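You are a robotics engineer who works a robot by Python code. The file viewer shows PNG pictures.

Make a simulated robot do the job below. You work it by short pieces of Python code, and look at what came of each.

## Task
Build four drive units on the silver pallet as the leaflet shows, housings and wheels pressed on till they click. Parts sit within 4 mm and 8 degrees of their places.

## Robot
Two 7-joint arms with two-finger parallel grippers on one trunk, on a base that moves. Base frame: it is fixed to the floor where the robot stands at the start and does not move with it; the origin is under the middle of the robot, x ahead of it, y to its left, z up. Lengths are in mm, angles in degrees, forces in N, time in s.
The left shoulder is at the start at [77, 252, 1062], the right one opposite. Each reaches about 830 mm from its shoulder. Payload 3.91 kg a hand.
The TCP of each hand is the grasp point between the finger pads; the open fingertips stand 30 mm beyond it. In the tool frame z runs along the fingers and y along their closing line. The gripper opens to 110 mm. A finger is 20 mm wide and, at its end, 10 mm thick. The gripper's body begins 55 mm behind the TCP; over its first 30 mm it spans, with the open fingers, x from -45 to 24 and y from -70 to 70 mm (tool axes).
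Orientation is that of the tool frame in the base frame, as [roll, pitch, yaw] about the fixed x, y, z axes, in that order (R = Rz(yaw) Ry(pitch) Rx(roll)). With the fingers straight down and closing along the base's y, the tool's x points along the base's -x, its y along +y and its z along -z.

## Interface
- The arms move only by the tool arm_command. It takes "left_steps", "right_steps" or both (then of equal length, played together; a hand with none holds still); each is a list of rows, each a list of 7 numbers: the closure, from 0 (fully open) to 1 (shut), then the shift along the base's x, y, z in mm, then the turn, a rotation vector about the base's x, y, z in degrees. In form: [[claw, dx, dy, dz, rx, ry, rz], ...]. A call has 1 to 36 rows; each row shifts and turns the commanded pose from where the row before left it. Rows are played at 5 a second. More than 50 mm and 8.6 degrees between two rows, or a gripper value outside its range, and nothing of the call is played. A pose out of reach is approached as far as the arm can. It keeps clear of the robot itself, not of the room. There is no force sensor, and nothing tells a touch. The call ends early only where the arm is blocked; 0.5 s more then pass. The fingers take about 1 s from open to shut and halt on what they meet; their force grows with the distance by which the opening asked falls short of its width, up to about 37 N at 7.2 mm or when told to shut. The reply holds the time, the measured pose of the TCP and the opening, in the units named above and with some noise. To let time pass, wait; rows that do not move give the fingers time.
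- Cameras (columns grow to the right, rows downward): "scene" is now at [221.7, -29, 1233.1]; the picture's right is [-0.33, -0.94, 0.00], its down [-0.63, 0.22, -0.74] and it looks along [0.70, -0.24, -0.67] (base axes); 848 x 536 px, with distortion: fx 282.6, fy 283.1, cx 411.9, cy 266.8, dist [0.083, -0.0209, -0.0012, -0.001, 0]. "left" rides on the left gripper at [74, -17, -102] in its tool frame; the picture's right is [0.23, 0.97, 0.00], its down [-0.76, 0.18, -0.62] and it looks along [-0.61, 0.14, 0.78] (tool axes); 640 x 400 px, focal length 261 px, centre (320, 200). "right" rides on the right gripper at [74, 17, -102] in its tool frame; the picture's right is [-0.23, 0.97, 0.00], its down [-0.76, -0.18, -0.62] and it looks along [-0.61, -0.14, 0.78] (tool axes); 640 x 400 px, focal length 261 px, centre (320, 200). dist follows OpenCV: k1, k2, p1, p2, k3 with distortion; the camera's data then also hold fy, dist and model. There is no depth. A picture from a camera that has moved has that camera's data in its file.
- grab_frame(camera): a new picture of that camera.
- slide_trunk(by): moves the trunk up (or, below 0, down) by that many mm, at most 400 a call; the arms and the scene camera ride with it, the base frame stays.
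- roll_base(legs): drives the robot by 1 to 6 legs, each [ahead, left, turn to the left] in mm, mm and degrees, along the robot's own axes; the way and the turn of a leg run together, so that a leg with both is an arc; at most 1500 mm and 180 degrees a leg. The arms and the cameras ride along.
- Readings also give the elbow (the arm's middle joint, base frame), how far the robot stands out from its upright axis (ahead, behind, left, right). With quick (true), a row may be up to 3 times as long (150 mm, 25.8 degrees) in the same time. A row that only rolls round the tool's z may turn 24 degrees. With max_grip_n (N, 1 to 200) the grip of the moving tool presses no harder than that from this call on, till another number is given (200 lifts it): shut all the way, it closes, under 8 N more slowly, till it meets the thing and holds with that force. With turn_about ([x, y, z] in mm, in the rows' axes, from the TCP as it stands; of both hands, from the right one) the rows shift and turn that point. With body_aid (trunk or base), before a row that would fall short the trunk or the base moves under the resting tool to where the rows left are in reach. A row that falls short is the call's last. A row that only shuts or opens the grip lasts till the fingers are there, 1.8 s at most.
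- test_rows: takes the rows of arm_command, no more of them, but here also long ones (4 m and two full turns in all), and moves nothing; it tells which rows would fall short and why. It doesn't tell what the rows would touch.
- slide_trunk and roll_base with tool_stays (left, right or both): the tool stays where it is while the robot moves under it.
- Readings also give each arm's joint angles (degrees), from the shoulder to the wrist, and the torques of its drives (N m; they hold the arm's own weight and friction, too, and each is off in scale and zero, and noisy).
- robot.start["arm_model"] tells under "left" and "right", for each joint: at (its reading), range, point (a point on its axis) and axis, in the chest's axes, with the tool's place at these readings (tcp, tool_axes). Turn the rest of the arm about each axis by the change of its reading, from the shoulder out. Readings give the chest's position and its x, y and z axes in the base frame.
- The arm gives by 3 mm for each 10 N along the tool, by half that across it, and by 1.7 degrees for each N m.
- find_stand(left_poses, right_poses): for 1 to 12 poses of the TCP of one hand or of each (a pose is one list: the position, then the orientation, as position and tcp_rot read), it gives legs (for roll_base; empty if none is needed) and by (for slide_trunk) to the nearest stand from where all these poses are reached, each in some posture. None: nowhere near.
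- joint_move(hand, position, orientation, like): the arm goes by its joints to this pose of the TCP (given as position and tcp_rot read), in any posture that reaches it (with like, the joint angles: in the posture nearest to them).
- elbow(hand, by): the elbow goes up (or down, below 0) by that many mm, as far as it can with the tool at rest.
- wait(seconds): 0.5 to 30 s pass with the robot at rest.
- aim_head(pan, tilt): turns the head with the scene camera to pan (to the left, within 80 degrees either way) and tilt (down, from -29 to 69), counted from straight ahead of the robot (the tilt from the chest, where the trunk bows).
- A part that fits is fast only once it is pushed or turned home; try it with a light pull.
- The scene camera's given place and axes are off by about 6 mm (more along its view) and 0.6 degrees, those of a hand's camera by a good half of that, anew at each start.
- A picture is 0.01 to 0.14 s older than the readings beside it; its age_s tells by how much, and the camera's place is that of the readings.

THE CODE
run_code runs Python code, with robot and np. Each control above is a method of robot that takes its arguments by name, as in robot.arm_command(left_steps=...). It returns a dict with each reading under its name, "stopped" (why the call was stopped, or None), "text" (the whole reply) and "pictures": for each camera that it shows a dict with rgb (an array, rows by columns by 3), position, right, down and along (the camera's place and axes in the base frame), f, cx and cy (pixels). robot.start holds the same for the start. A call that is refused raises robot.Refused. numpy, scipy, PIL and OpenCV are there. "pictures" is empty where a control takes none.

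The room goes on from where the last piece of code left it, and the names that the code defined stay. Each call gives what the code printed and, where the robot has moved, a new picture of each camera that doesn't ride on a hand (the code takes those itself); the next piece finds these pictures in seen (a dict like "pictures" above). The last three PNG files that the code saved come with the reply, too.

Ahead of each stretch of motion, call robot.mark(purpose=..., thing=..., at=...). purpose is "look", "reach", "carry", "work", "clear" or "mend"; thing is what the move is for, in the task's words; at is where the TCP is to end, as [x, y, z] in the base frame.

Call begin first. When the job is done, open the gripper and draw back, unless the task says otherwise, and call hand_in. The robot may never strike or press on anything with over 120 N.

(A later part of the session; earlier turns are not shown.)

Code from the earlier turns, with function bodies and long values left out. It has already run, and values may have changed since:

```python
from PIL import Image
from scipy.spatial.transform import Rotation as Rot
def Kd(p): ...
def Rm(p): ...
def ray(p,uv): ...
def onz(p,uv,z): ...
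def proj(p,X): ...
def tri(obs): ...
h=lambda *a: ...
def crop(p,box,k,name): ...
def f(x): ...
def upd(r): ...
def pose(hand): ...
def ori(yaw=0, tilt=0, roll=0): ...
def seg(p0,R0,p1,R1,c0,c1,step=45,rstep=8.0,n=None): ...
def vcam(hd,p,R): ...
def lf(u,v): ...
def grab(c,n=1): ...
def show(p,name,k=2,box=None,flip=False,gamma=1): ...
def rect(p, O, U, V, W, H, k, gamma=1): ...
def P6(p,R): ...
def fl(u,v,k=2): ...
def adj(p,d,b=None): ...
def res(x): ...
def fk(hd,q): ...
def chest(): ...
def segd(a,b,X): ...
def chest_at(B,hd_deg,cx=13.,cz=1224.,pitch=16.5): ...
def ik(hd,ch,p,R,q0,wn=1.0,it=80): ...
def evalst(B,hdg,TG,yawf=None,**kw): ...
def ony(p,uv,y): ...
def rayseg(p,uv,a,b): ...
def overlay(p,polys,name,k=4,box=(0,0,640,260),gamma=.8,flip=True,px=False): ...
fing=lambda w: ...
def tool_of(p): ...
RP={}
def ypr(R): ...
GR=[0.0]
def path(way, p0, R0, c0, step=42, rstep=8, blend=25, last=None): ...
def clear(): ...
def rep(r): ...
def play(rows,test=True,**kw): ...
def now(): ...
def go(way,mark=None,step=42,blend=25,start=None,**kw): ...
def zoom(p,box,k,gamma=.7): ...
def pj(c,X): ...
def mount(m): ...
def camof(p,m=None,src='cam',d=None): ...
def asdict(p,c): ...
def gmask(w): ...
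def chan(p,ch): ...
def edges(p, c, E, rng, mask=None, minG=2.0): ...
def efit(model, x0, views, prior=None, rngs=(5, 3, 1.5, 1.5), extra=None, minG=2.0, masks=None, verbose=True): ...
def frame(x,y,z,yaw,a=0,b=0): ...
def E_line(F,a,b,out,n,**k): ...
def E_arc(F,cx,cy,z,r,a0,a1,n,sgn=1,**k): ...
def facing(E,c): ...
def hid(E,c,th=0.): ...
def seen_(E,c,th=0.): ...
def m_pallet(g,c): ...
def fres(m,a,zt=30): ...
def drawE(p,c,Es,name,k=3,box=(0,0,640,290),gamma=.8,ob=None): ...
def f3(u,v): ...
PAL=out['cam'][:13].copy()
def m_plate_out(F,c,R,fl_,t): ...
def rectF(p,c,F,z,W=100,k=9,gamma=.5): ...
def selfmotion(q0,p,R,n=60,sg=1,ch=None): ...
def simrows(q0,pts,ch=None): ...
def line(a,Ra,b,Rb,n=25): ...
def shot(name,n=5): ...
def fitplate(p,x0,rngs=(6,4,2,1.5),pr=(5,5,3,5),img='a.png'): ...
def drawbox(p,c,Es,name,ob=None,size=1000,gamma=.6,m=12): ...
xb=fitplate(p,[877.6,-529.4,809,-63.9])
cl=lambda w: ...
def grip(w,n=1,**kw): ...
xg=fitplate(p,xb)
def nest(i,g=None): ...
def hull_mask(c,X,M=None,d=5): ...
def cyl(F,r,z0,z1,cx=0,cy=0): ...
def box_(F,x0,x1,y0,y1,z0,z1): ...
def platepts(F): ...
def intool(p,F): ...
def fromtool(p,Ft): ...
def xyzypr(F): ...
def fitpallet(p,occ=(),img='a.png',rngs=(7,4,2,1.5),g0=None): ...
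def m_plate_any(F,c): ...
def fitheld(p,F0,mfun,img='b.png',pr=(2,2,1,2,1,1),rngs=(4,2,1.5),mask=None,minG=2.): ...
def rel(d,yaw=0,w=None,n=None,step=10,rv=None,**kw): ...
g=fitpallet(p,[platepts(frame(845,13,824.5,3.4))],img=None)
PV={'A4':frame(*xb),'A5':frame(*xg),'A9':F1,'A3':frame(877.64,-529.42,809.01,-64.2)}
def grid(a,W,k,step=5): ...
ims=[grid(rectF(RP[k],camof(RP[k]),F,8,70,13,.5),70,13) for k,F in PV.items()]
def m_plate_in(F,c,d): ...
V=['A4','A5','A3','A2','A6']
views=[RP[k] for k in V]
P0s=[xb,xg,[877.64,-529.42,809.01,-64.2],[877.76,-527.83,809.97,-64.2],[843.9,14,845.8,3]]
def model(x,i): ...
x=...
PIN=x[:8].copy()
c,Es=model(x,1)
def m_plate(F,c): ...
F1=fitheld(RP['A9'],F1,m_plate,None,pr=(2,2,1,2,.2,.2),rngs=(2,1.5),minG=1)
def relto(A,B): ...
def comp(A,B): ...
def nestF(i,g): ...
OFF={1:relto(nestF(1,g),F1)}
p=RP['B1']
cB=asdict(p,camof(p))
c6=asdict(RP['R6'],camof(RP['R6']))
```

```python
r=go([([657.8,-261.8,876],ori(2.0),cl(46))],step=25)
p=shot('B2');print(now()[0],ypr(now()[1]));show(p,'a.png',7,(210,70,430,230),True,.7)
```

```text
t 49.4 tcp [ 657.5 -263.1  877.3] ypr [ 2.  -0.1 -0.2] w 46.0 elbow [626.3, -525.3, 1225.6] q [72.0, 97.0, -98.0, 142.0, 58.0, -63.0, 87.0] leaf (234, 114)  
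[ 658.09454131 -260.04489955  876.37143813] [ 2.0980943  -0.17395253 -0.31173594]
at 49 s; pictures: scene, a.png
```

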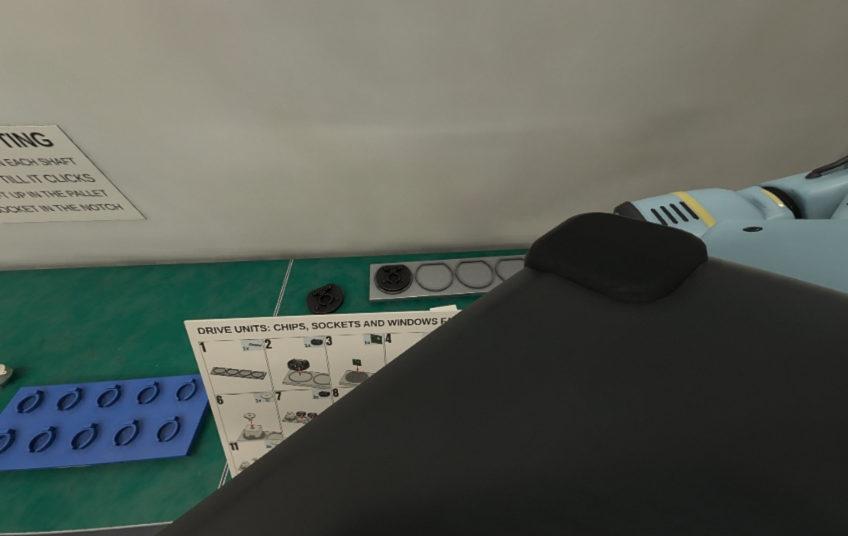

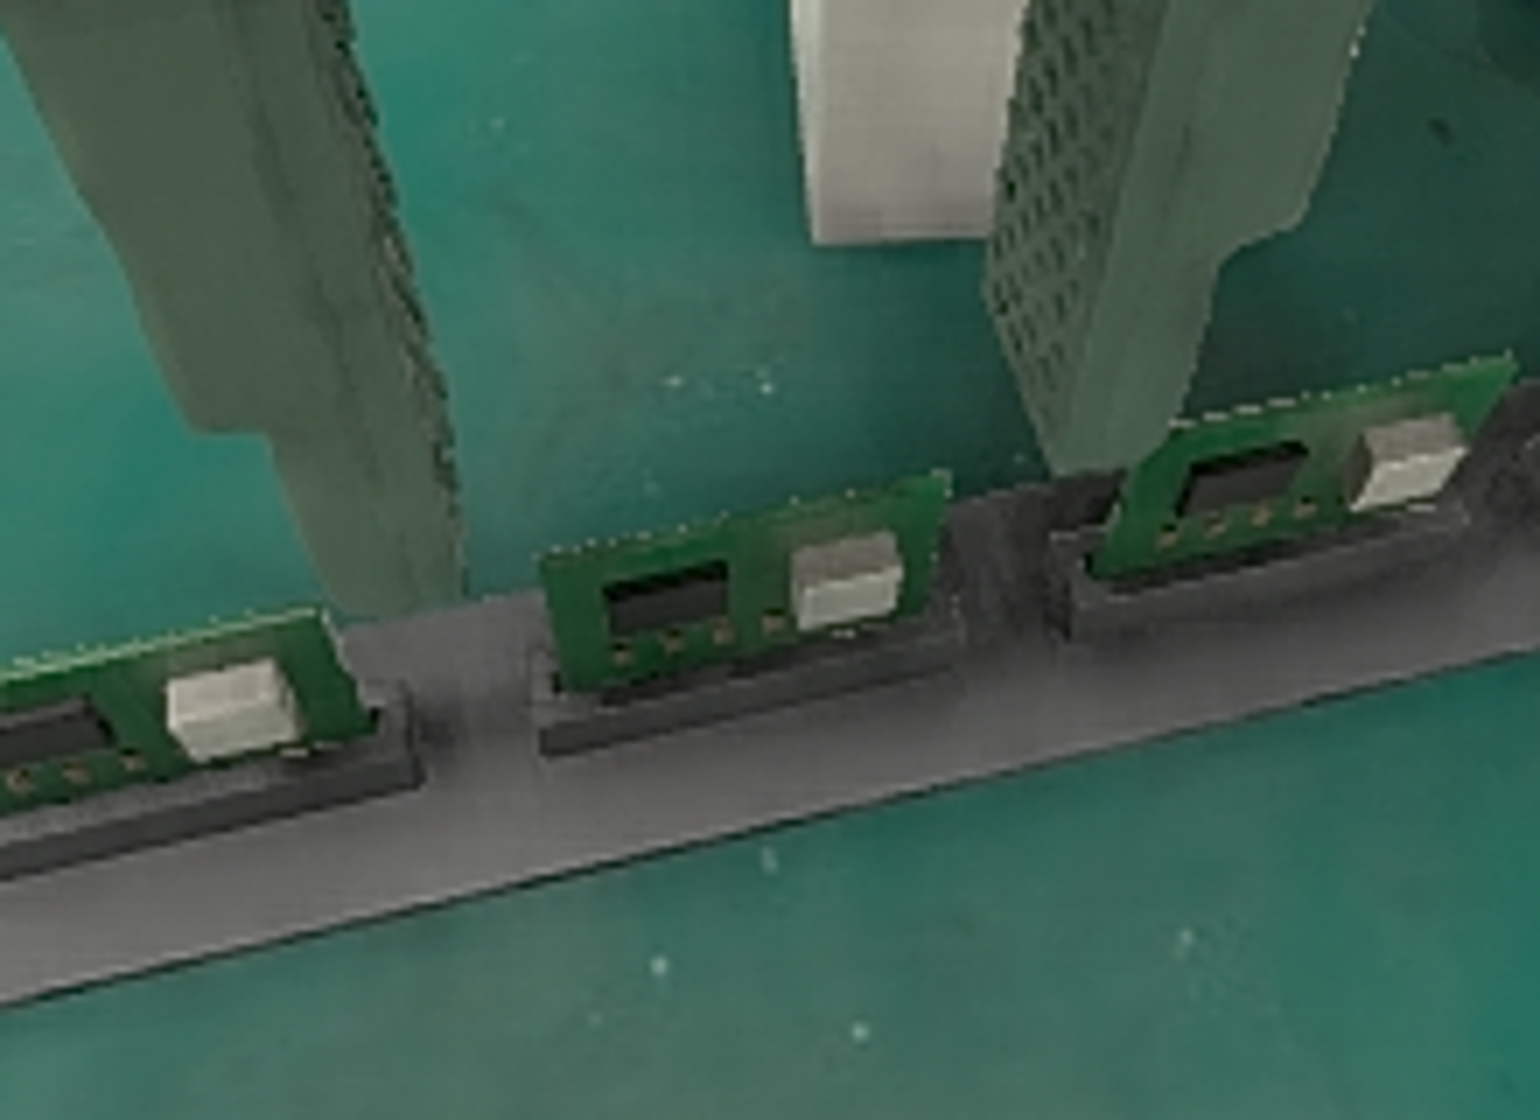

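```python
def chan(p,ch):
    k='_'+ch
    if k not in p:
        a=p['rgb'].astype(np.float32)
        p[k]={'y':lambda:a.mean(2),'r':lambda:a[...,0],'g':lambda:a[...,1],'c':lambda:a[...,1]-a[...,0],'b':lambda:a[...,1]-a[...,2],'B':lambda:a[...,2]}[ch]()
    return p[k]
# board frame: origin at the middle of the top edge, x to the back
def m_board(F,c,W=35.6,t=1.6,z1=-22,bottom=None):
    cl_=F[1].T@(c[0]-F[0]);Es=[E_line(F,(t/2,-W/2,0),(t/2,W/2,0),(1,0,0),20,pol=-1,ch='b')]
    for s in(1,-1):
        xx=t/2 if s*cl_[1]>W/2 else -t/2
        Es.append(E_line(F,(xx,s*W/2,0),(xx,s*W/2,z1),(0,s,0),8,pol=-1,ch='b'))
    if bottom: Es.append(E_line(F,(-t/2,-W/2,-bottom),(-t/2,W/2,-bottom),(0,0,-1),20,pol=-1,ch='b'))
    return Es
def m_rack(F,c,L,W):
    return [E_line(F,(W/2,-L/2,0),(W/2,L/2,0),(1,0,0),50,pol=1,ch='c'),E_line(F,(-W/2,-L/2,-1),(-W/2,L/2,-1),(-1,0,0),50,pol=1,ch='c'),E_line(F,(-W/2,L/2,0),(W/2,L/2,0),(0,1,0),10,pol=1,ch='c'),E_line(F,(-W/2,-L/2,0),(W/2,-L/2,0),(0,-1,0),10,pol=1,ch='c')]
views=[RP['B1'],RP['B2']]
def model(x,i):
    c=camof(views[i],d=np.r_[x[7:10]*(1-i),0,0,0]);Fr=frame(x[0],x[1],802,x[2]);Es=m_rack(Fr,c,x[3],x[4])
    for j in range(4):
        F=comp(Fr,frame(x[10+3*j],x[11+3*j],x[5],0,x[12+3*j]));Es+=m_board(F,c,x[6])
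    return c,Es
x0=np.r_[659.5,-288,1.95,224.5,28.5,32,35.6,0,0,0,np.ravel([[-1,(1.5-j)*54.3,0] for j in range(4)])]
x=efit(model,x0,views,np.r_[3,3,1,3,3,4,2,1,1,1,np.tile([2,2,3],4)],rngs=(5,3,2,1.5))
np.set_printoptions(suppress=True,precision=2);print(x[:10],efit.sd[:10]);print(x[10:].reshape(4,3),efit.sd[10:13])
c,Es=model(x,1);drawE(views[1],c,Es,'a.png',5,(130,70,480,200),.7,efit.ob[1])
RK=x.copy();Fb=comp(frame(x[0],x[1],802,x[2]),frame(x[13],x[14],x[5],0,x[15]));print(xyzypr(Fb),intool(views[1],Fb)[0])
```

```text
n [255, 219] med 0.10 in 0.95
[ 657.35 -286.65    2.14  225.73   29.51   35.71   34.46   -1.69    1.36
    0.26] [0.07 0.1  0.03 0.22 0.08 0.37 0.17 0.08 0.09 0.23]
[[ -1.61  79.49  -2.98]
 [ -1.67  26.77  -0.02]
 [ -1.64 -26.24  -1.78]
 [ -1.64 -79.22  -2.77]] [0.15 0.21 0.77]
[ 654.69 -259.96  837.71    2.14   -0.02    0.  ] [ 3.29  0.42 38.67]
at 49 s; pictures: a.png
```

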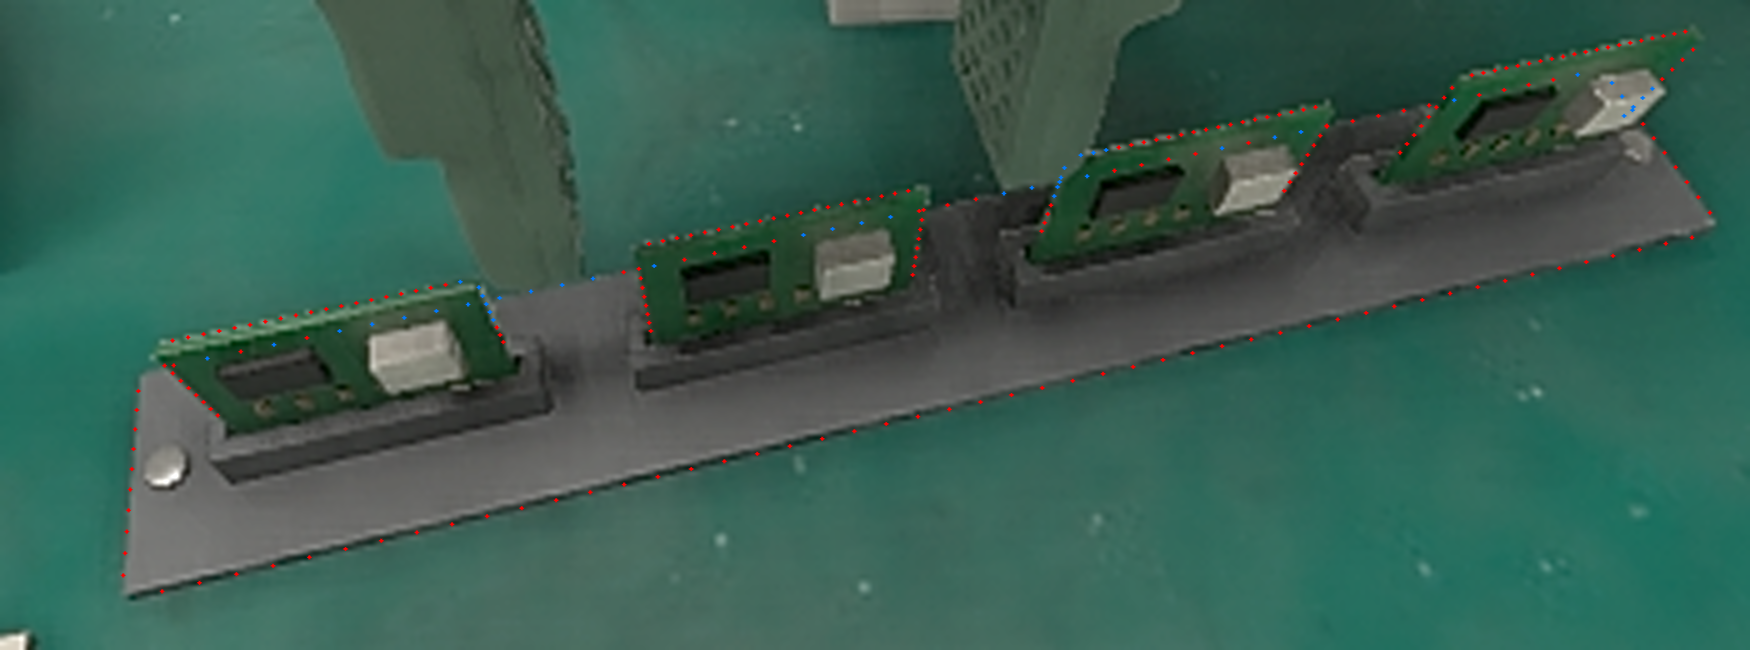

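```python
def m_holder(F,c,hx,hl,hh):
    Es=[E_line(F,(-hx,-hl,0),(-hx,hl,0),(-1,0,0),14,pol=1),E_line(F,(-hx,-hl,hh),(-hx,hl,hh),(-1,0,0),14,pol=-1)]
    cl_=F[1].T@(c[0]-F[0])
    for s in(1,-1):
        if s*cl_[1]>hl+20: Es+=[E_line(F,(-hx,s*hl,0),(0,s*hl,0),(0,s,0),3,pol=1),E_line(F,(-hx,s*hl,hh),(0,s*hl,hh),(0,s,0),3,pol=-1)]
        else: Es.append(E_line(F,(-hx,s*hl,0),(-hx,s*hl,hh),(0,s,0),3,pol=1))
    return Es
def model(x,i):
    c=camof(views[i],d=np.r_[x[7:10]*(1-i),x[18:21]*(1-i)]);Fr=frame(x[0],x[1],802,x[2]);Es=m_rack(Fr,c,x[3],x[4])
    Es[0]['vis']=np.min(np.abs((np.arange(50)+1)[:,None]/51*x[3]-x[3]/2-np.array([-1.5,-.5,.5,1.5])*53*1.15),1)>99
    for j in range(4):
        Es+=m_board(comp(Fr,frame(x[10],(1.5-j)*x[12]+x[13],x[5],0,x[11])),c,x[6])
        Es+=m_holder(comp(Fr,frame(0,(1.5-j)*x[12]+x[13],0,0)),c,*x[14:17])
    Es.append(E_line(Fr,(x[4]/2,-112,0),(x[4]/2,112,0),(1,0,0),50,pol=1,ch='c'))
    Es[-1]['vis']=np.full(50,i==0)
    return c,Es
x=efit(model,np.r_[RK[:10],-1.6,-2.5,53.2,0,4,21,7,0,0,0,0],views,np.r_[3,3,1,3,3,4,2,1,1,1,2,3,2,2,2,2,3,1,.1,.1,.1],rngs=(3,2,1.5,1.2),minG=1.2)
print(x,efit.sd)
c,Es=model(x,1);drawE(views[1],c,Es,'a.png',7,(210,70,460,180),.7,efit.ob[1])
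c,Es=model(x,0);drawE(views[0],c,Es,'b.png',7,(210,30,460,140),.7,efit.ob[0])
```

```text
Traceback (most recent call last):
  File "code45", line 18, in <module>
    x=efit(model,np.r_[RK[:10],-1.6,-2.5,53.2,0,4,21,7,0,0,0,0],views,np.r_[3,3,1,3,3,4,2,1,1,1,2,3,2,2,2,2,3,1,.1,.1,.1],rngs=(3,2,1.5,1.2),minG=1.2)
  File "code29", line 61, in efit
    s_=least_squares(full,x,x_scale='jac',max_nfev=25,diff_step=None);x=s_.x
  File "code29", line 59, in full
    r=rs(x)/.35;r=np.sign(r)*np.sqrt(np.log1p(r*r))*.6
      ~~^^^
  File "code29", line 56, in rs
    if ok.any():o.append(((pj(c,E['X'][ok])-q[ok])*n[ok]).sum(1)*E.get('wt',1))
                                ~~~~~~^^^^
IndexError: boolean index did not match indexed array along axis 0; size of axis is 3 but size of corresponding boolean axis is 20
at 49 s; pictures: none, as the robot has not moved
```

```python
def V_(E,b): E['vis']=np.full(len(E['X']),bool(b));return E
def m_holder(F,c,hx,hl,hh):
    Es=[E_line(F,(-hx,-hl,0),(-hx,hl,0),(-1,0,0),14,pol=1),E_line(F,(-hx,-hl,hh),(-hx,hl,hh),(-1,0,0),14,pol=-1)]
    cl_=F[1].T@(c[0]-F[0])
    for s in(1,-1):
        b=s*cl_[1]>hl+20
        Es+=[V_(E_line(F,(-hx,s*hl,0),(0,s*hl,0),(0,s,0),3,pol=1),b),V_(E_line(F,(-hx,s*hl,hh),(0,s*hl,hh),(0,s,0),3,pol=-1),b),V_(E_line(F,(-hx,s*hl,0),(-hx,s*hl,hh),(0,s,0),3,pol=1),s*cl_[1]<hl)]
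    return Es
x=efit(model,np.r_[RK[:10],-1.6,-2.5,53.2,0,4,21,7,0,0,0,0],views,np.r_[3,3,1,3,3,4,2,1,1,1,2,3,2,2,2,2,3,1,.1,.1,.1],rngs=(3,2,1.5,1.2),minG=1.2)
print(x,efit.sd)
c,Es=model(x,1);drawE(views[1],c,Es,'a.png',7,(210,70,460,180),.7,efit.ob[1])
c,Es=model(x,0);drawE(views[0],c,Es,'b.png',7,(210,30,460,140),.7,efit.ob[0])
```

```text
n [389, 311] med 0.12 in 0.95
[ 657.39 -286.62    2.11  225.68   29.51   35.41   34.77   -1.59    1.31
    0.23   -1.52   -2.93   53.08   -0.06    3.83   20.61    7.91    0.
    0.04    0.03    0.03] [0.06 0.1  0.03 0.21 0.08 0.3  0.13 0.14 0.14 0.21 0.14 0.51 0.08 0.12
 0.06 0.1  0.19 1.   0.07 0.09 0.04]
at 49 s; pictures: a.png, b.png
```

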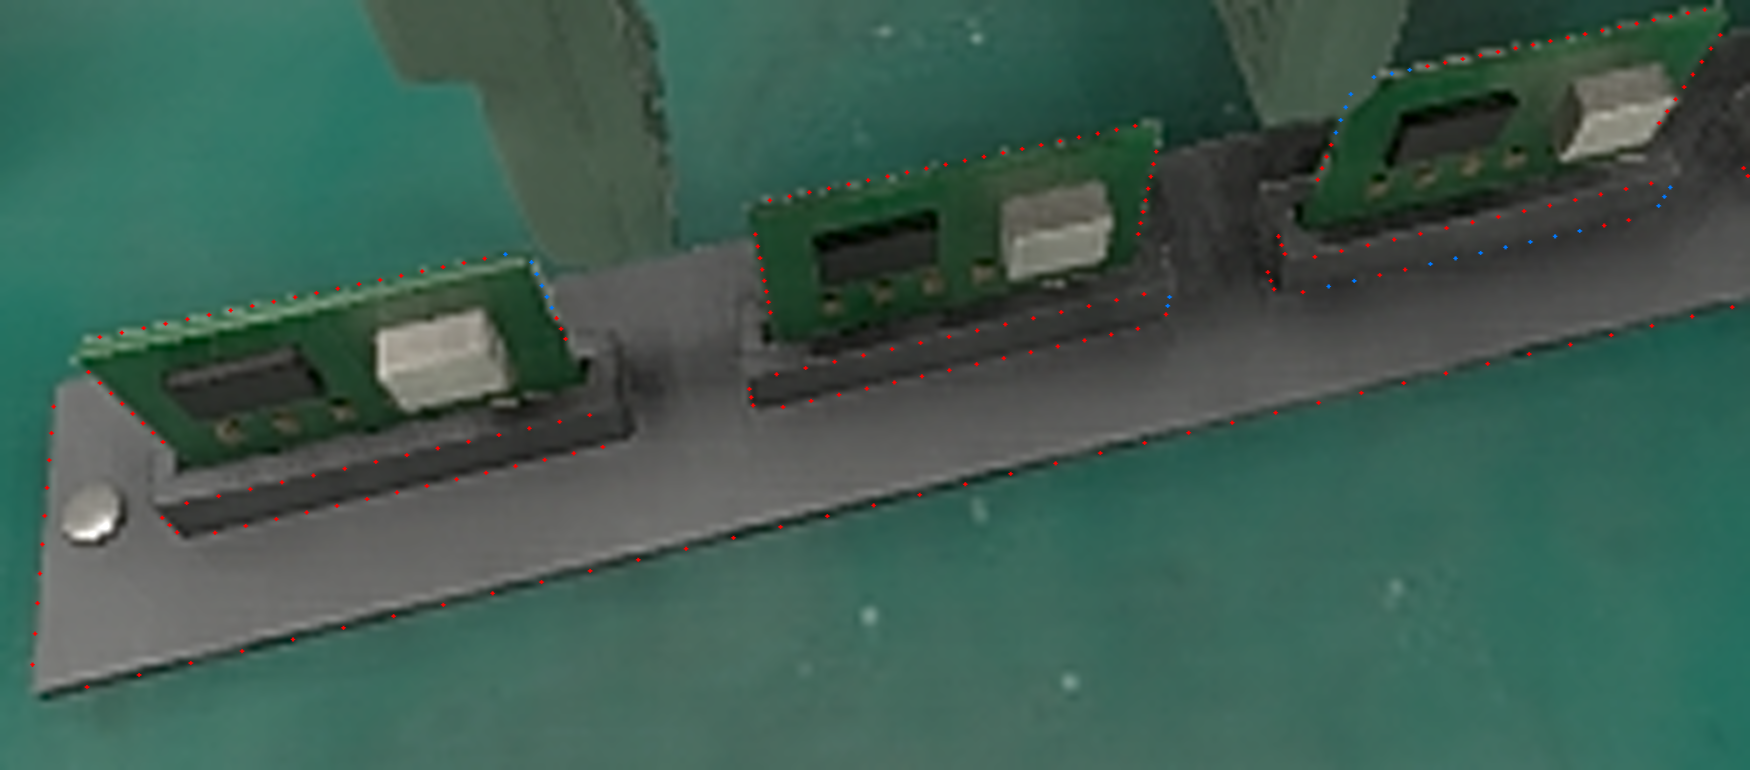

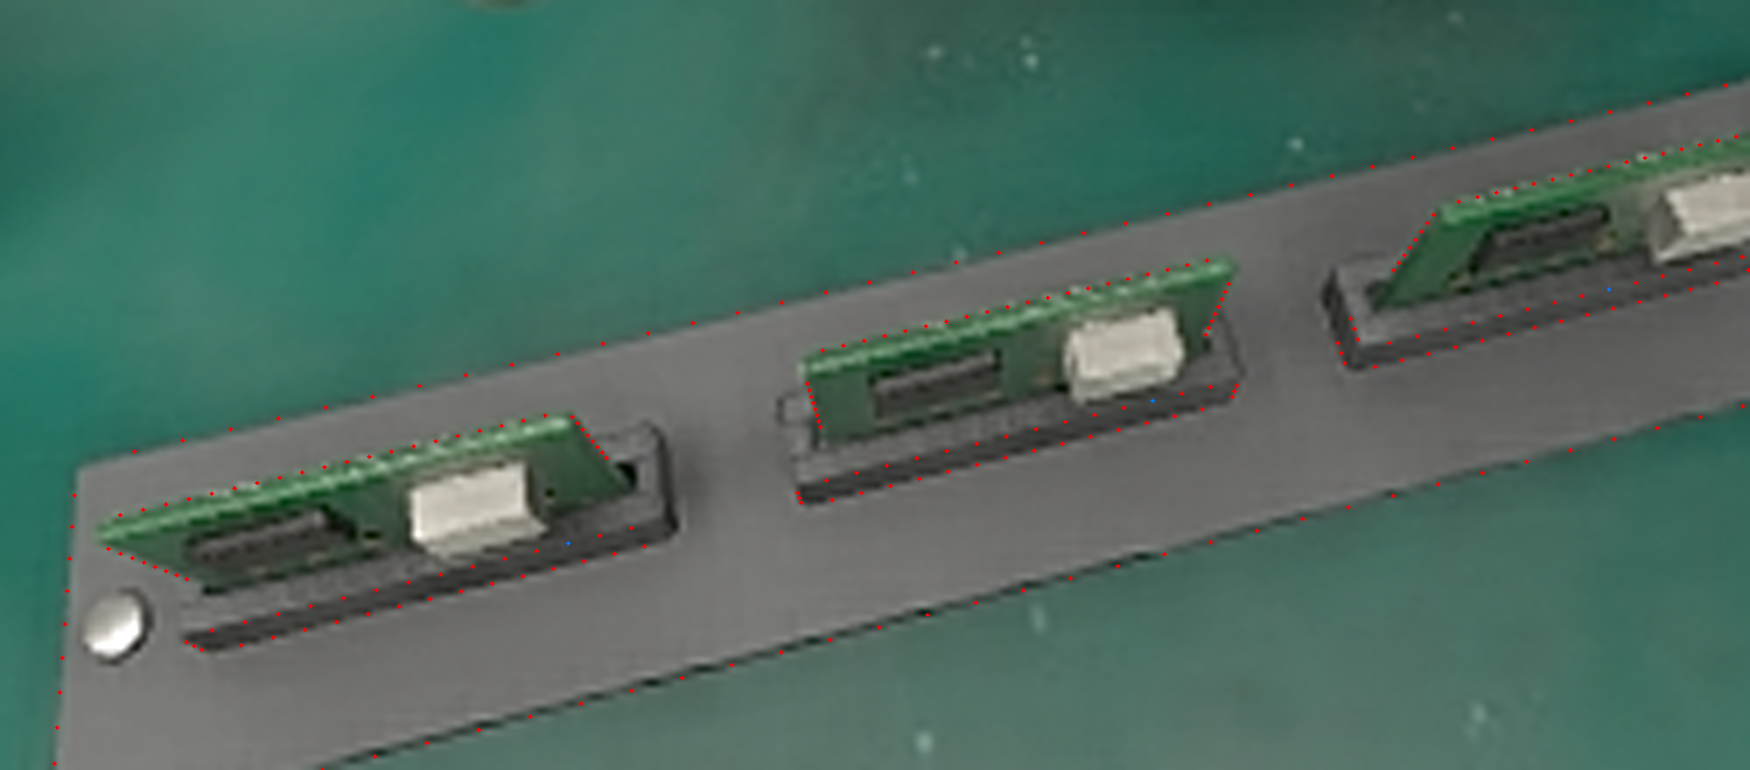

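```python
RK=x.copy()
r=rel([-2.8,-.1,-23],n=3,w=43)
r=grip(20,max_grip_n=16)
p=shot('B3');print(now()[0],ypr(now()[1]));show(p,'a.png',7,(210,90,430,240),True,.7)
def fitrack(p,img=None,hold=(0,1,2,3),occ=()):
    M=gmask(p['w']);c=camof(p)
    for X in occ:M=hull_mask(c,X,M)
    def model(x,i):
        Fr=frame(*x);Es=m_rack(Fr,c,RK[3],RK[4])[1:]
        for j in hold:Es+=m_holder(comp(Fr,frame(0,(1.5-j)*RK[12],0,0)),c,*RK[14:17])
        return c,Es
    x=efit(model,[RK[0],RK[1],802,RK[2]],[p],np.array([3,3,2,.4]),rngs=(5,3,2,1.2),masks=[M],minG=1.2);print('rack',x,efit.sd)
    if img:drawE(p,c,model(x,0)[1],img,4,(80,40,560,220),.7,efit.ob[0])
    return frame(*x)
Fr=fitrack(p,'b.png');Fb=comp(Fr,frame(RK[10],.5*RK[12],RK[5],0,RK[11]));print(xyzypr(intool(p,Fb)))
```

```text
t 50.3 tcp [ 654.6 -263.8  852.5] ypr [ 2.  -0.1 -0.4] w 42.6 elbow [635.9, -519.5, 1214.8] q [69.0, 95.0, -100.0, 139.0, 53.0, -60.0, 89.0] leaf (233, 116)  
t 51.2 tcp [ 654.4 -264.1  853.2] ypr [ 2.1 -0.2 -0.1] w 35.2 elbow [635.9, -519.5, 1214.8] q [69.0, 95.0, -100.0, 139.0, 53.0, -59.0, 89.0] leaf (233, 116)  
[ 656.02 -261.72  852.5 ] [ 2.07 -0.14  0.06]
n [156] med 0.20 in 0.88
rack [ 659.07 -287.09  801.92    1.91] [0.08 0.09 0.15 0.04]
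[  -0.72    1.07   15.17 -179.85    3.07  179.94]
at 51 s; pictures: scene, a.png, b.png
```

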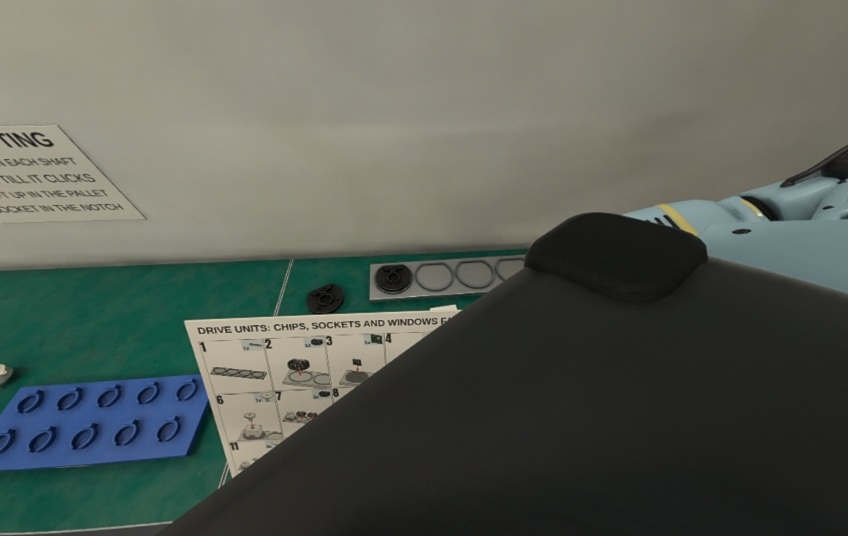

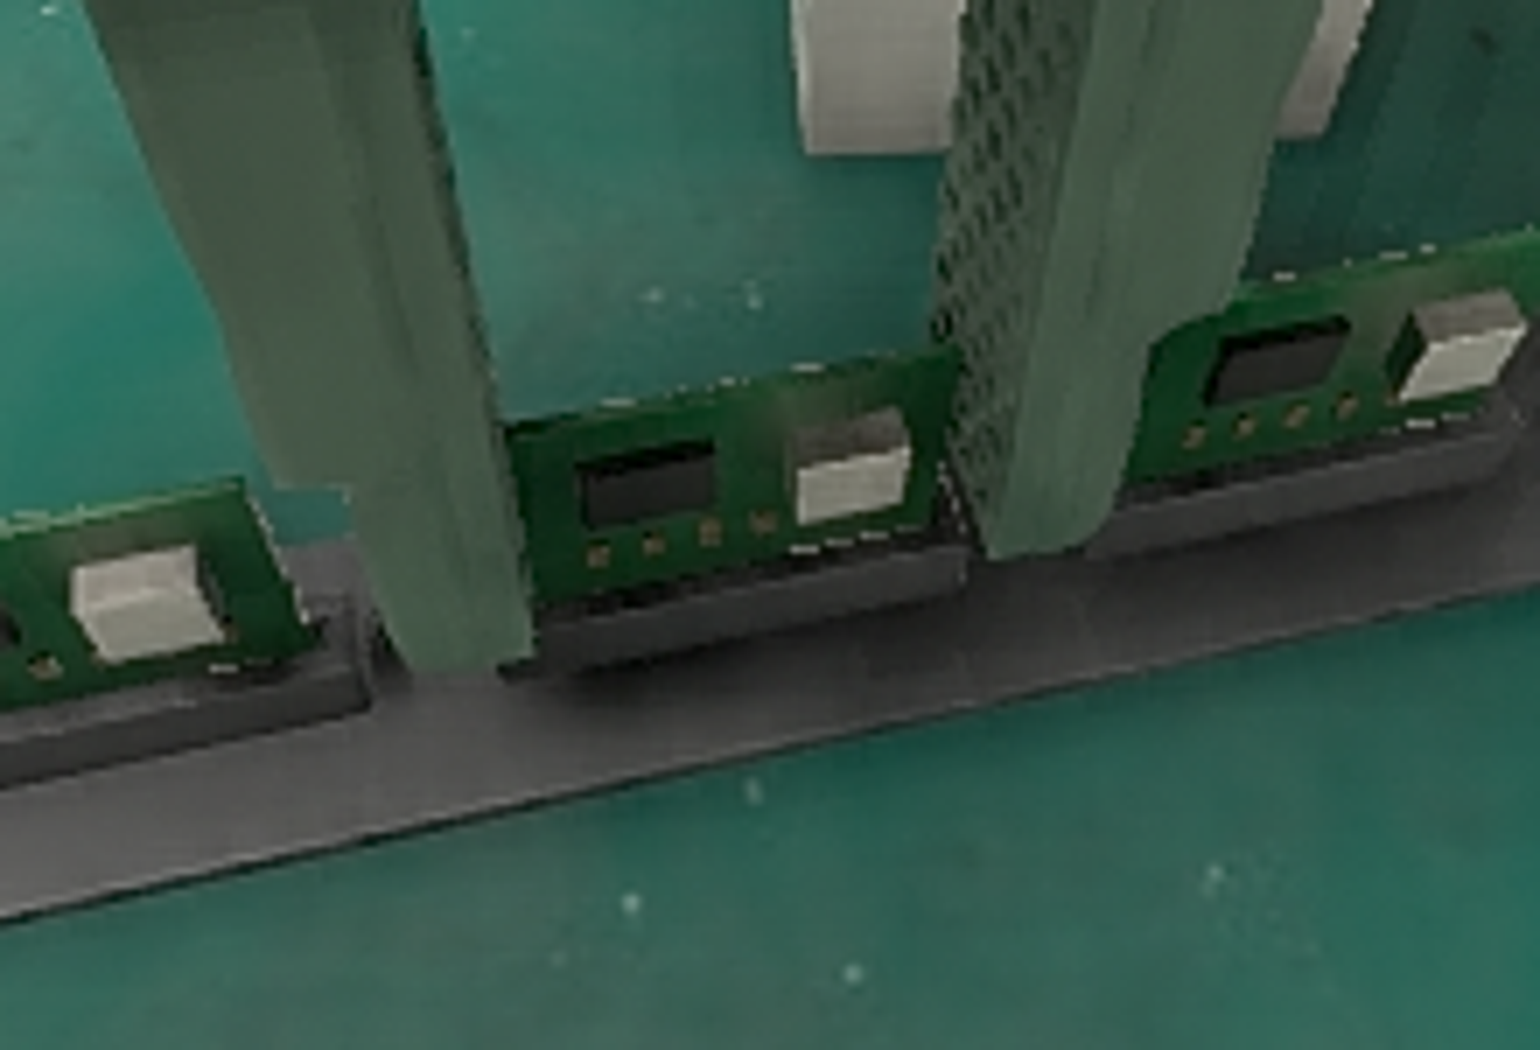

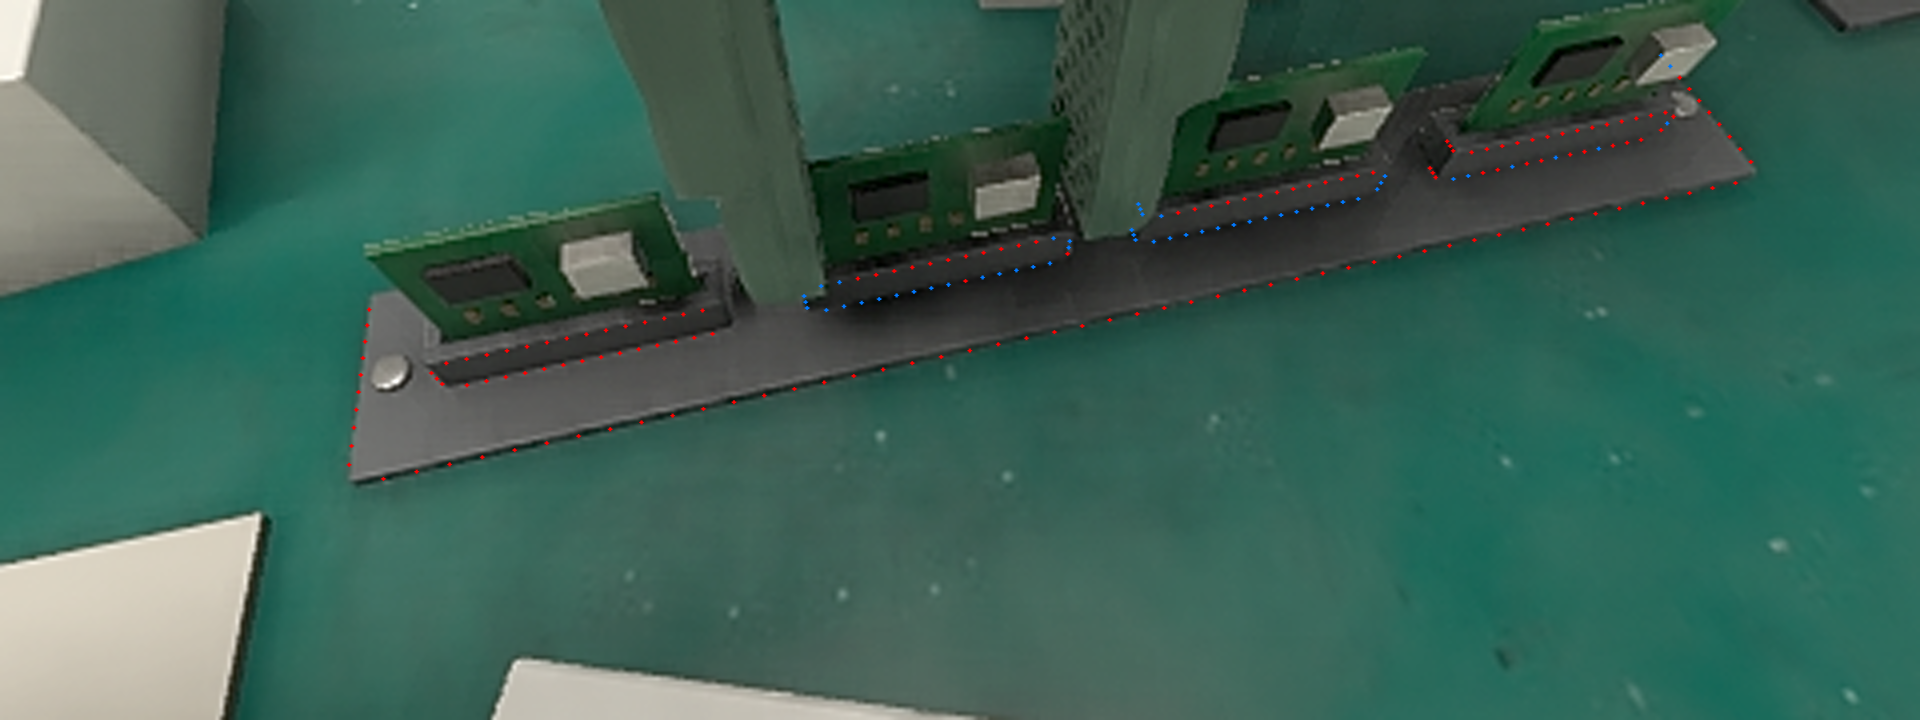

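```python
def tool_for(Fdes,Ft):
    M=Fdes[1]@Ft[1].T;return Fdes[0]-M@Ft[0],Rot.from_matrix(M)
Ft=intool(p,Fb);Ft[0][1]=0;HB=35.4
SLOT=lambda Fp,h:comp(Fp,frame(18.55,0,HB+h,0))
Fp=comp(nestF(1,PAL),OFF[1]);Fp=frame(*Fp[0],xyzypr(Fp)[3])
tp,tR=tool_for(SLOT(Fp,14),Ft);print(tp,ypr(tR))
p0,R0_=now()
robot.mark(purpose='carry',thing='circuit board',at=tp.tolist())
r=go([(p0+[0,0,22],None),([750,-215,912],None),(tp+[0,-5,22],tR),(tp,tR)],blend=12)
p=shot('B4');print(now()[0],ypr(now()[1]));show(p,'a.png',8,(220,80,430,230),True,.55)
```

```text
[864.06  13.55 889.78] [ 3.71 -3.07  0.07]
t 53.8 tcp [864.1  12.9 887.8] ypr [ 3.5 -2.7 -0.4] w 35.1 elbow [765.3, -269.1, 1133.2] q [87.0, 43.0, -83.0, 81.0, 79.0, -82.0, 70.0] leaf (143, 203)  
[863.8   14.01 888.96] [ 3.42 -2.68 -0.36]
at 54 s; pictures: scene, a.png
```

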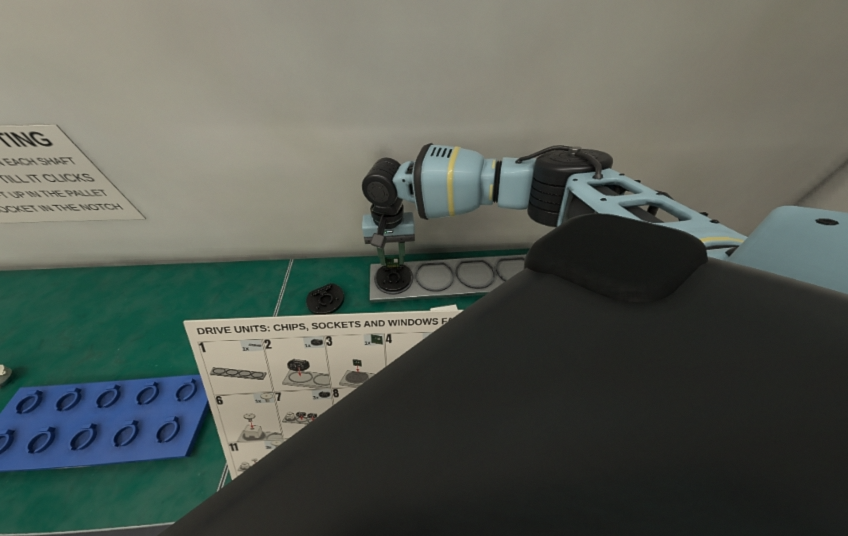

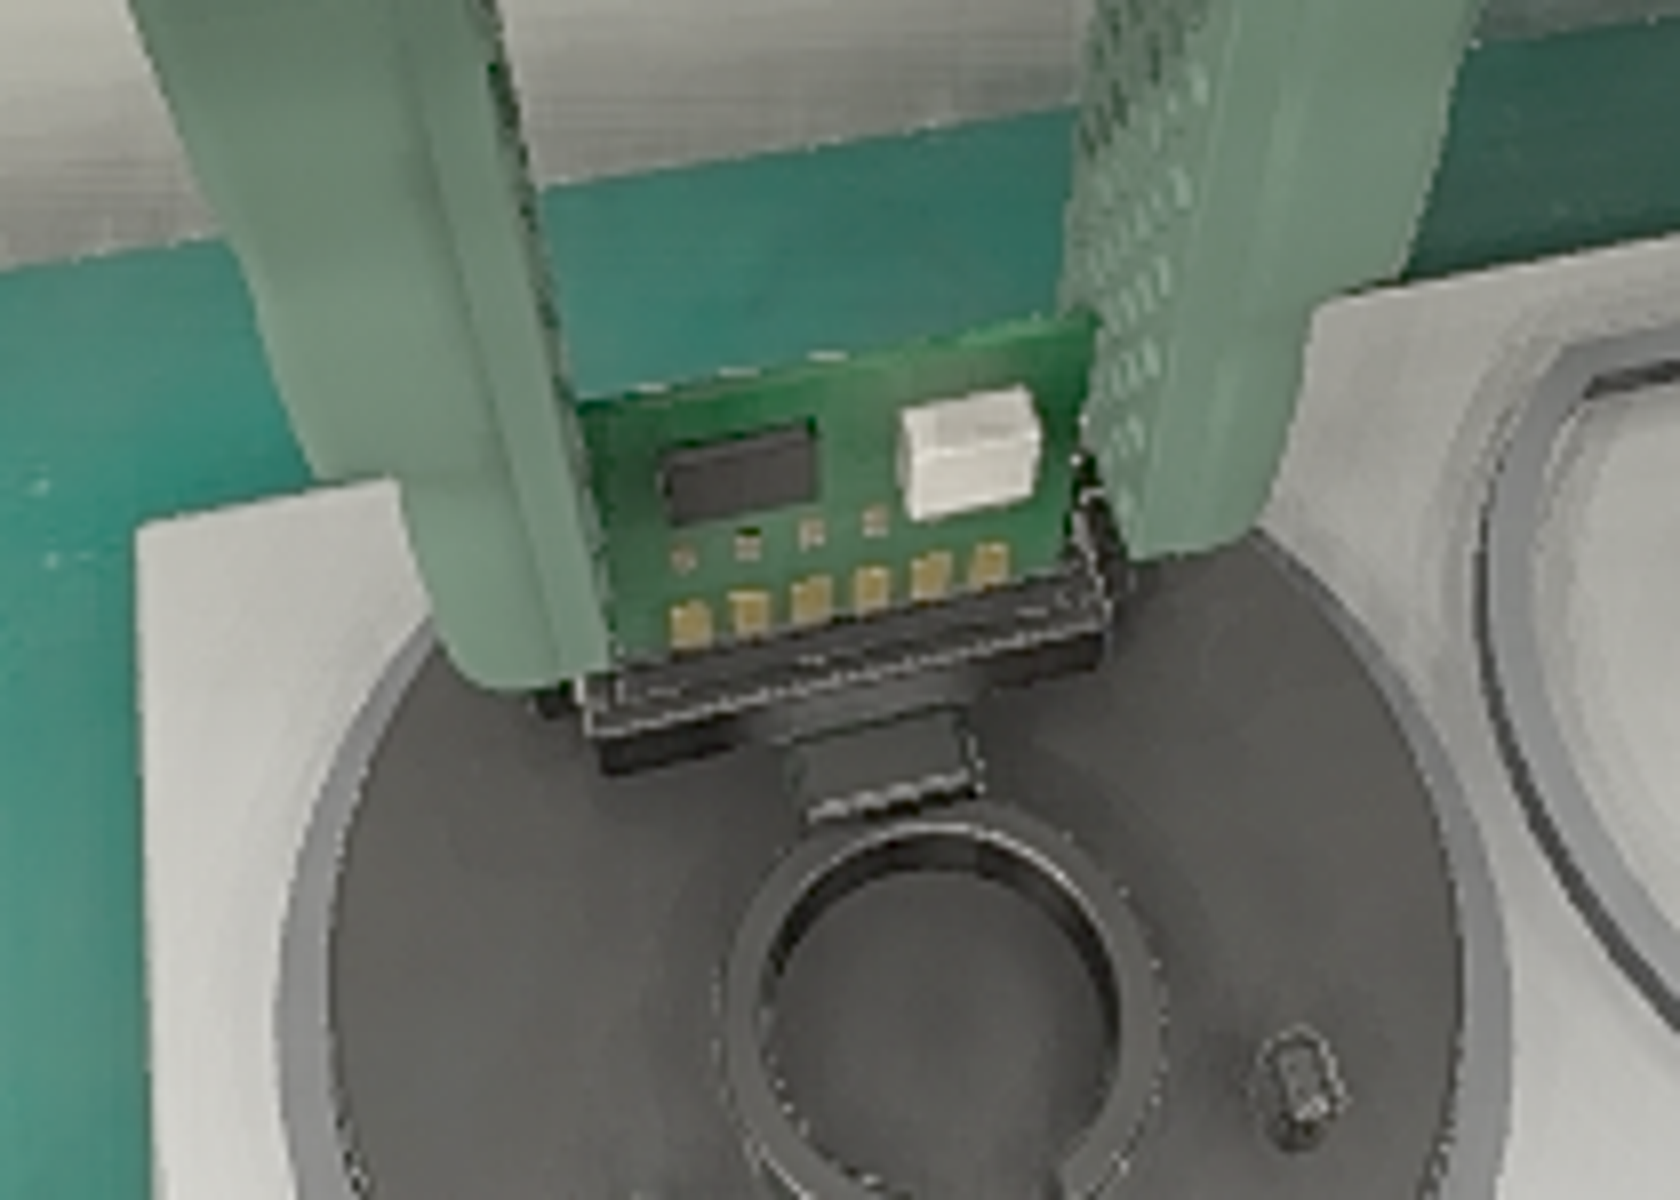

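```python
def boardpts(F): return box_(F,-6.5,1,-18,18,-HB,0)
def locate(p,i,occ=(),img='a.png',others=(),useplate=True):
    # pallet + plate i fitted together; returns the plate's frame
    M=gmask(p['w']);c0=camof(p)
    for X in occ:M=hull_mask(c0,X,M)
    Mp=M.copy()
    for j in OFF:Mp=hull_mask(c0,platepts(comp(nestF(j,PAL),OFF[j])),Mp,7)
    for X in others:Mp=hull_mask(c0,X,Mp,9)
    def m1(x,k):
        c=camof(p,d=np.r_[0,0,0,x[4:6],0]);return c,m_pallet(np.r_[x[:4],PAL[4:]],c)
    x=efit(m1,np.r_[PAL[:4],0,0],[p],np.array([4,4,4,.5,.15,.15]),rngs=(7,4,2,1.5),masks=[Mp]);g=np.r_[x[:4],PAL[4:]]
    print(' pallet',x,efit.sd);locate.g=g
    F0=comp(nestF(i,g),OFF[i]);F0=frame(*F0[0],xyzypr(F0)[3]);locate.F0=F0
    if not useplate: return F0
    c=camof(p,d=np.r_[0,0,0,x[4:6],0])
    def m2(y,k): return c,m_plate(frame(*y),c)
    y=efit(m2,xyzypr(F0)[:4],[p],np.array([1,1,.15,1]),rngs=(2,1.5,1.2),masks=[M],minG=1.)
    print(' plate',y,'moved',y-xyzypr(F0)[:4],efit.sd)
    if img:drawbox(p,c,m2(y,0)[1],img,efit.ob[0],gamma=.55)
    return frame(*y)
Fb=fromtool(p,Ft)
Fp=locate(p,1,[boardpts(Fb)])
c=camof(p)
def mb(x,i): return c,m_board(frame(*x[:6]),c,34.8,1.6,-33,x[6])
x0=np.r_[xyzypr(Fb),HB];x=efit(mb,x0,[p],np.array([1,1,.3,2,1,1,.3]),rngs=(3,2,1.5),masks=[np.zeros((400,640),np.uint8)]);print(x0,x,efit.sd)
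drawbox(p,c,mb(x0,0)[1]+[E_line(Fp,(18.55+s,-19,8),(18.55+s,19,8),(1,0,0),8) for s in(-1.3,1.3)],'b.png')
for FF in(Fb,frame(*x[:6])):print('bottom in plate frame',xyzypr(relto(Fp,comp(FF,frame(0,0,-HB,0)))))
```

```text
n [259] med 0.12 in 0.97
 pallet [ 850.64 -146.26  814.31    3.39   -0.1    -0.02] [0.14 0.09 0.15 0.03 0.04 0.1 ]
n [76] med 0.09 in 0.97
 plate [845.09  12.09 825.17   3.95] moved [ 0.01 -0.03 -0.    0.42] [0.08 0.07 0.13 0.39]
n [45] med 0.17 in 0.93
[863.82  13.92 873.78   3.29  -0.39  -0.43  35.4 ] [863.81  14.16 873.77   3.42  -0.54  -0.94  35.38] [0.22 0.34 0.29 0.6  0.33 0.72 0.29]
bottom in plate frame [19.06  0.27 13.21 -0.66 -0.39 -0.43]
bottom in plate frame [19.15  0.19 13.2  -0.53 -0.54 -0.94]
at 54 s; pictures: a.png, b.png
```

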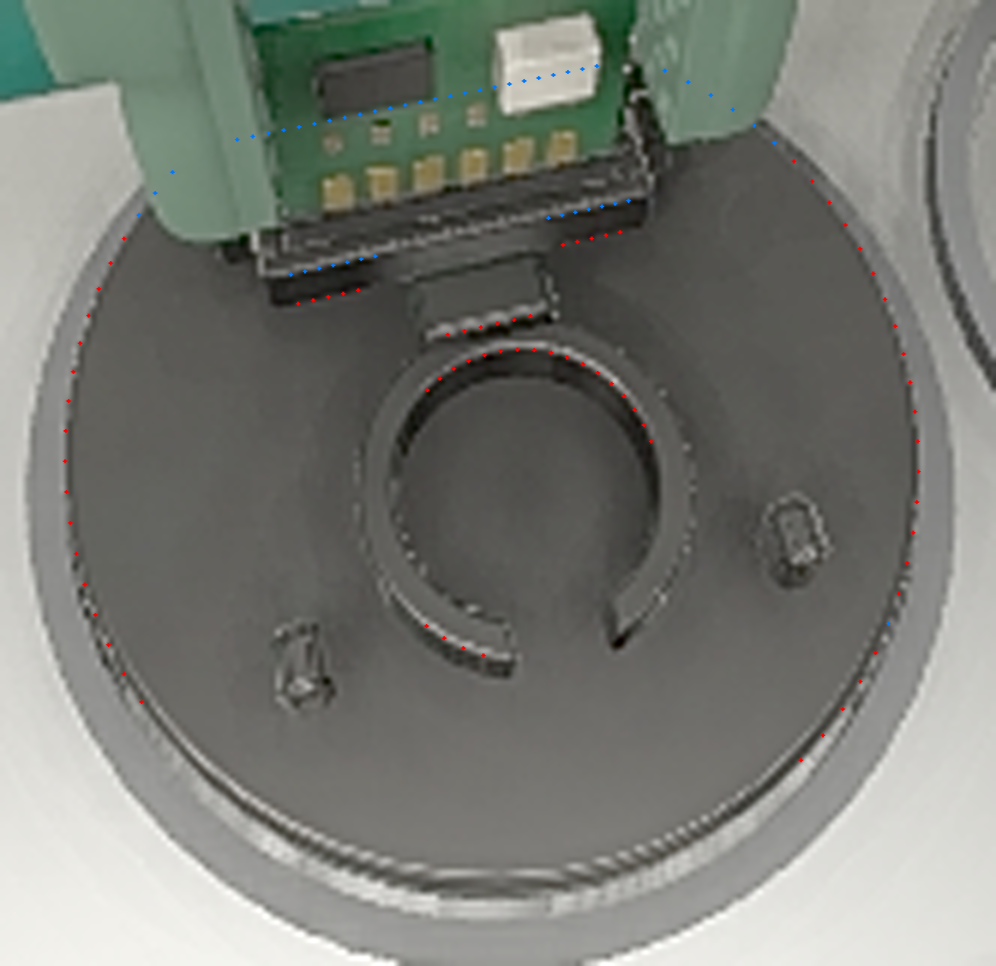

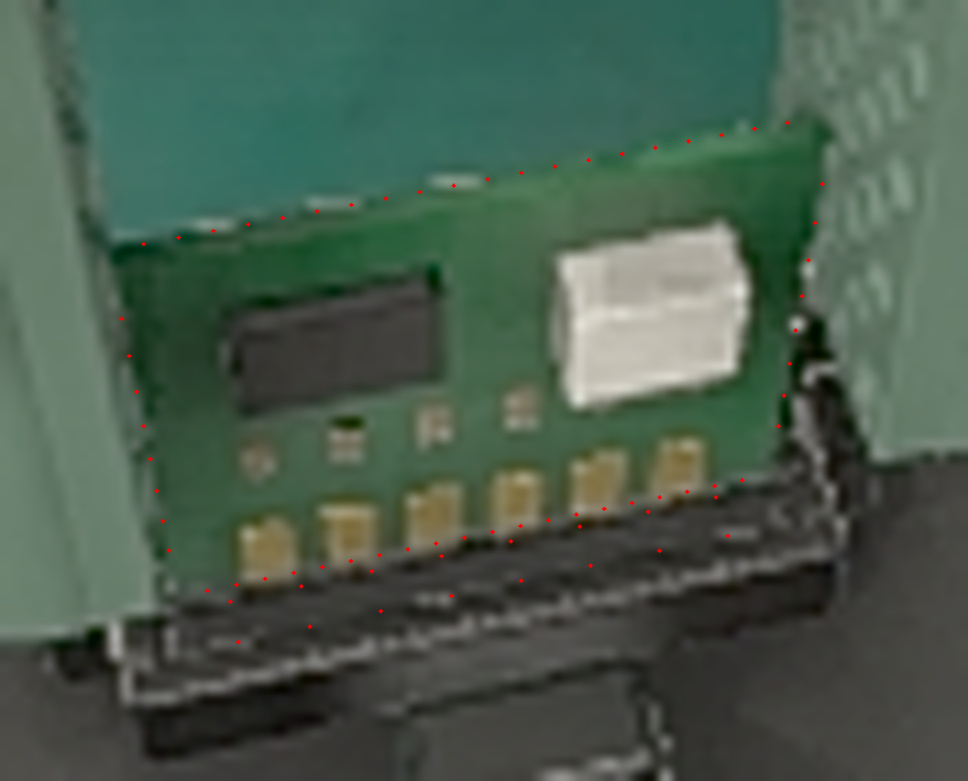

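```python
def rel(d,yaw=0,w=None,n=None,step=10,rv=None,tail=0,**kw):
    d=np.array(d,float);rv=np.array([0,0,yaw],float) if rv is None else np.array(rv,float)
    n=n or max(2,int(np.ceil(max(np.linalg.norm(d)/step,np.linalg.norm(rv)/8))));c=GR[0] if w is None else cl(w)
    return play([[c,*(d/n).tolist(),*(rv/n).tolist()]]*n+[[c,0,0,0,0,0,0]]*tail,**kw)
Ft=intool(p,frame(*(x[:6]+xyzypr(Fb))/2));Ft[0][1]=0.1
def bcheck(name,i,img=None):
    p=shot(name);Fb=fromtool(p,Ft);Fp=locate(p,i,[boardpts(Fb)],img=None,others=OTH(i))
    e=xyzypr(relto(Fp,comp(Fb,frame(0,0,-HB,0))));print('bottom in plate frame',e)
    if img: show(p,img,8,(240,90,410,210),True,.55)
    return p,Fp,e
OTH=lambda i:[]
r=rel([-.55,-.2,-3.8],yaw=.3,tail=1)
p,Fp,e=bcheck('B5',1,'a.png')
```

```text
t 54.8 tcp [862.2  13.1 886.2] ypr [ 4.  -2.8 -0.5] w 35.1 elbow [761.9, -269.4, 1133.0] q [86.0, 44.0, -84.0, 82.0, 79.0, -82.0, 70.0] leaf (142, 202)  
n [251] med 0.12 in 0.98
 pallet [ 851.26 -146.48  814.18    3.41   -0.05   -0.03] [0.13 0.09 0.14 0.03 0.04 0.1 ]
n [66] med 0.11 in 0.98
 plate [845.67  11.87 825.02   3.64] moved [ 0.05 -0.03 -0.03  0.09] [0.08 0.07 0.13 0.6 ]
bottom in plate frame [17.44 -0.17  9.98  0.28 -0.47 -0.72]
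at 55 s; pictures: scene, a.png
```

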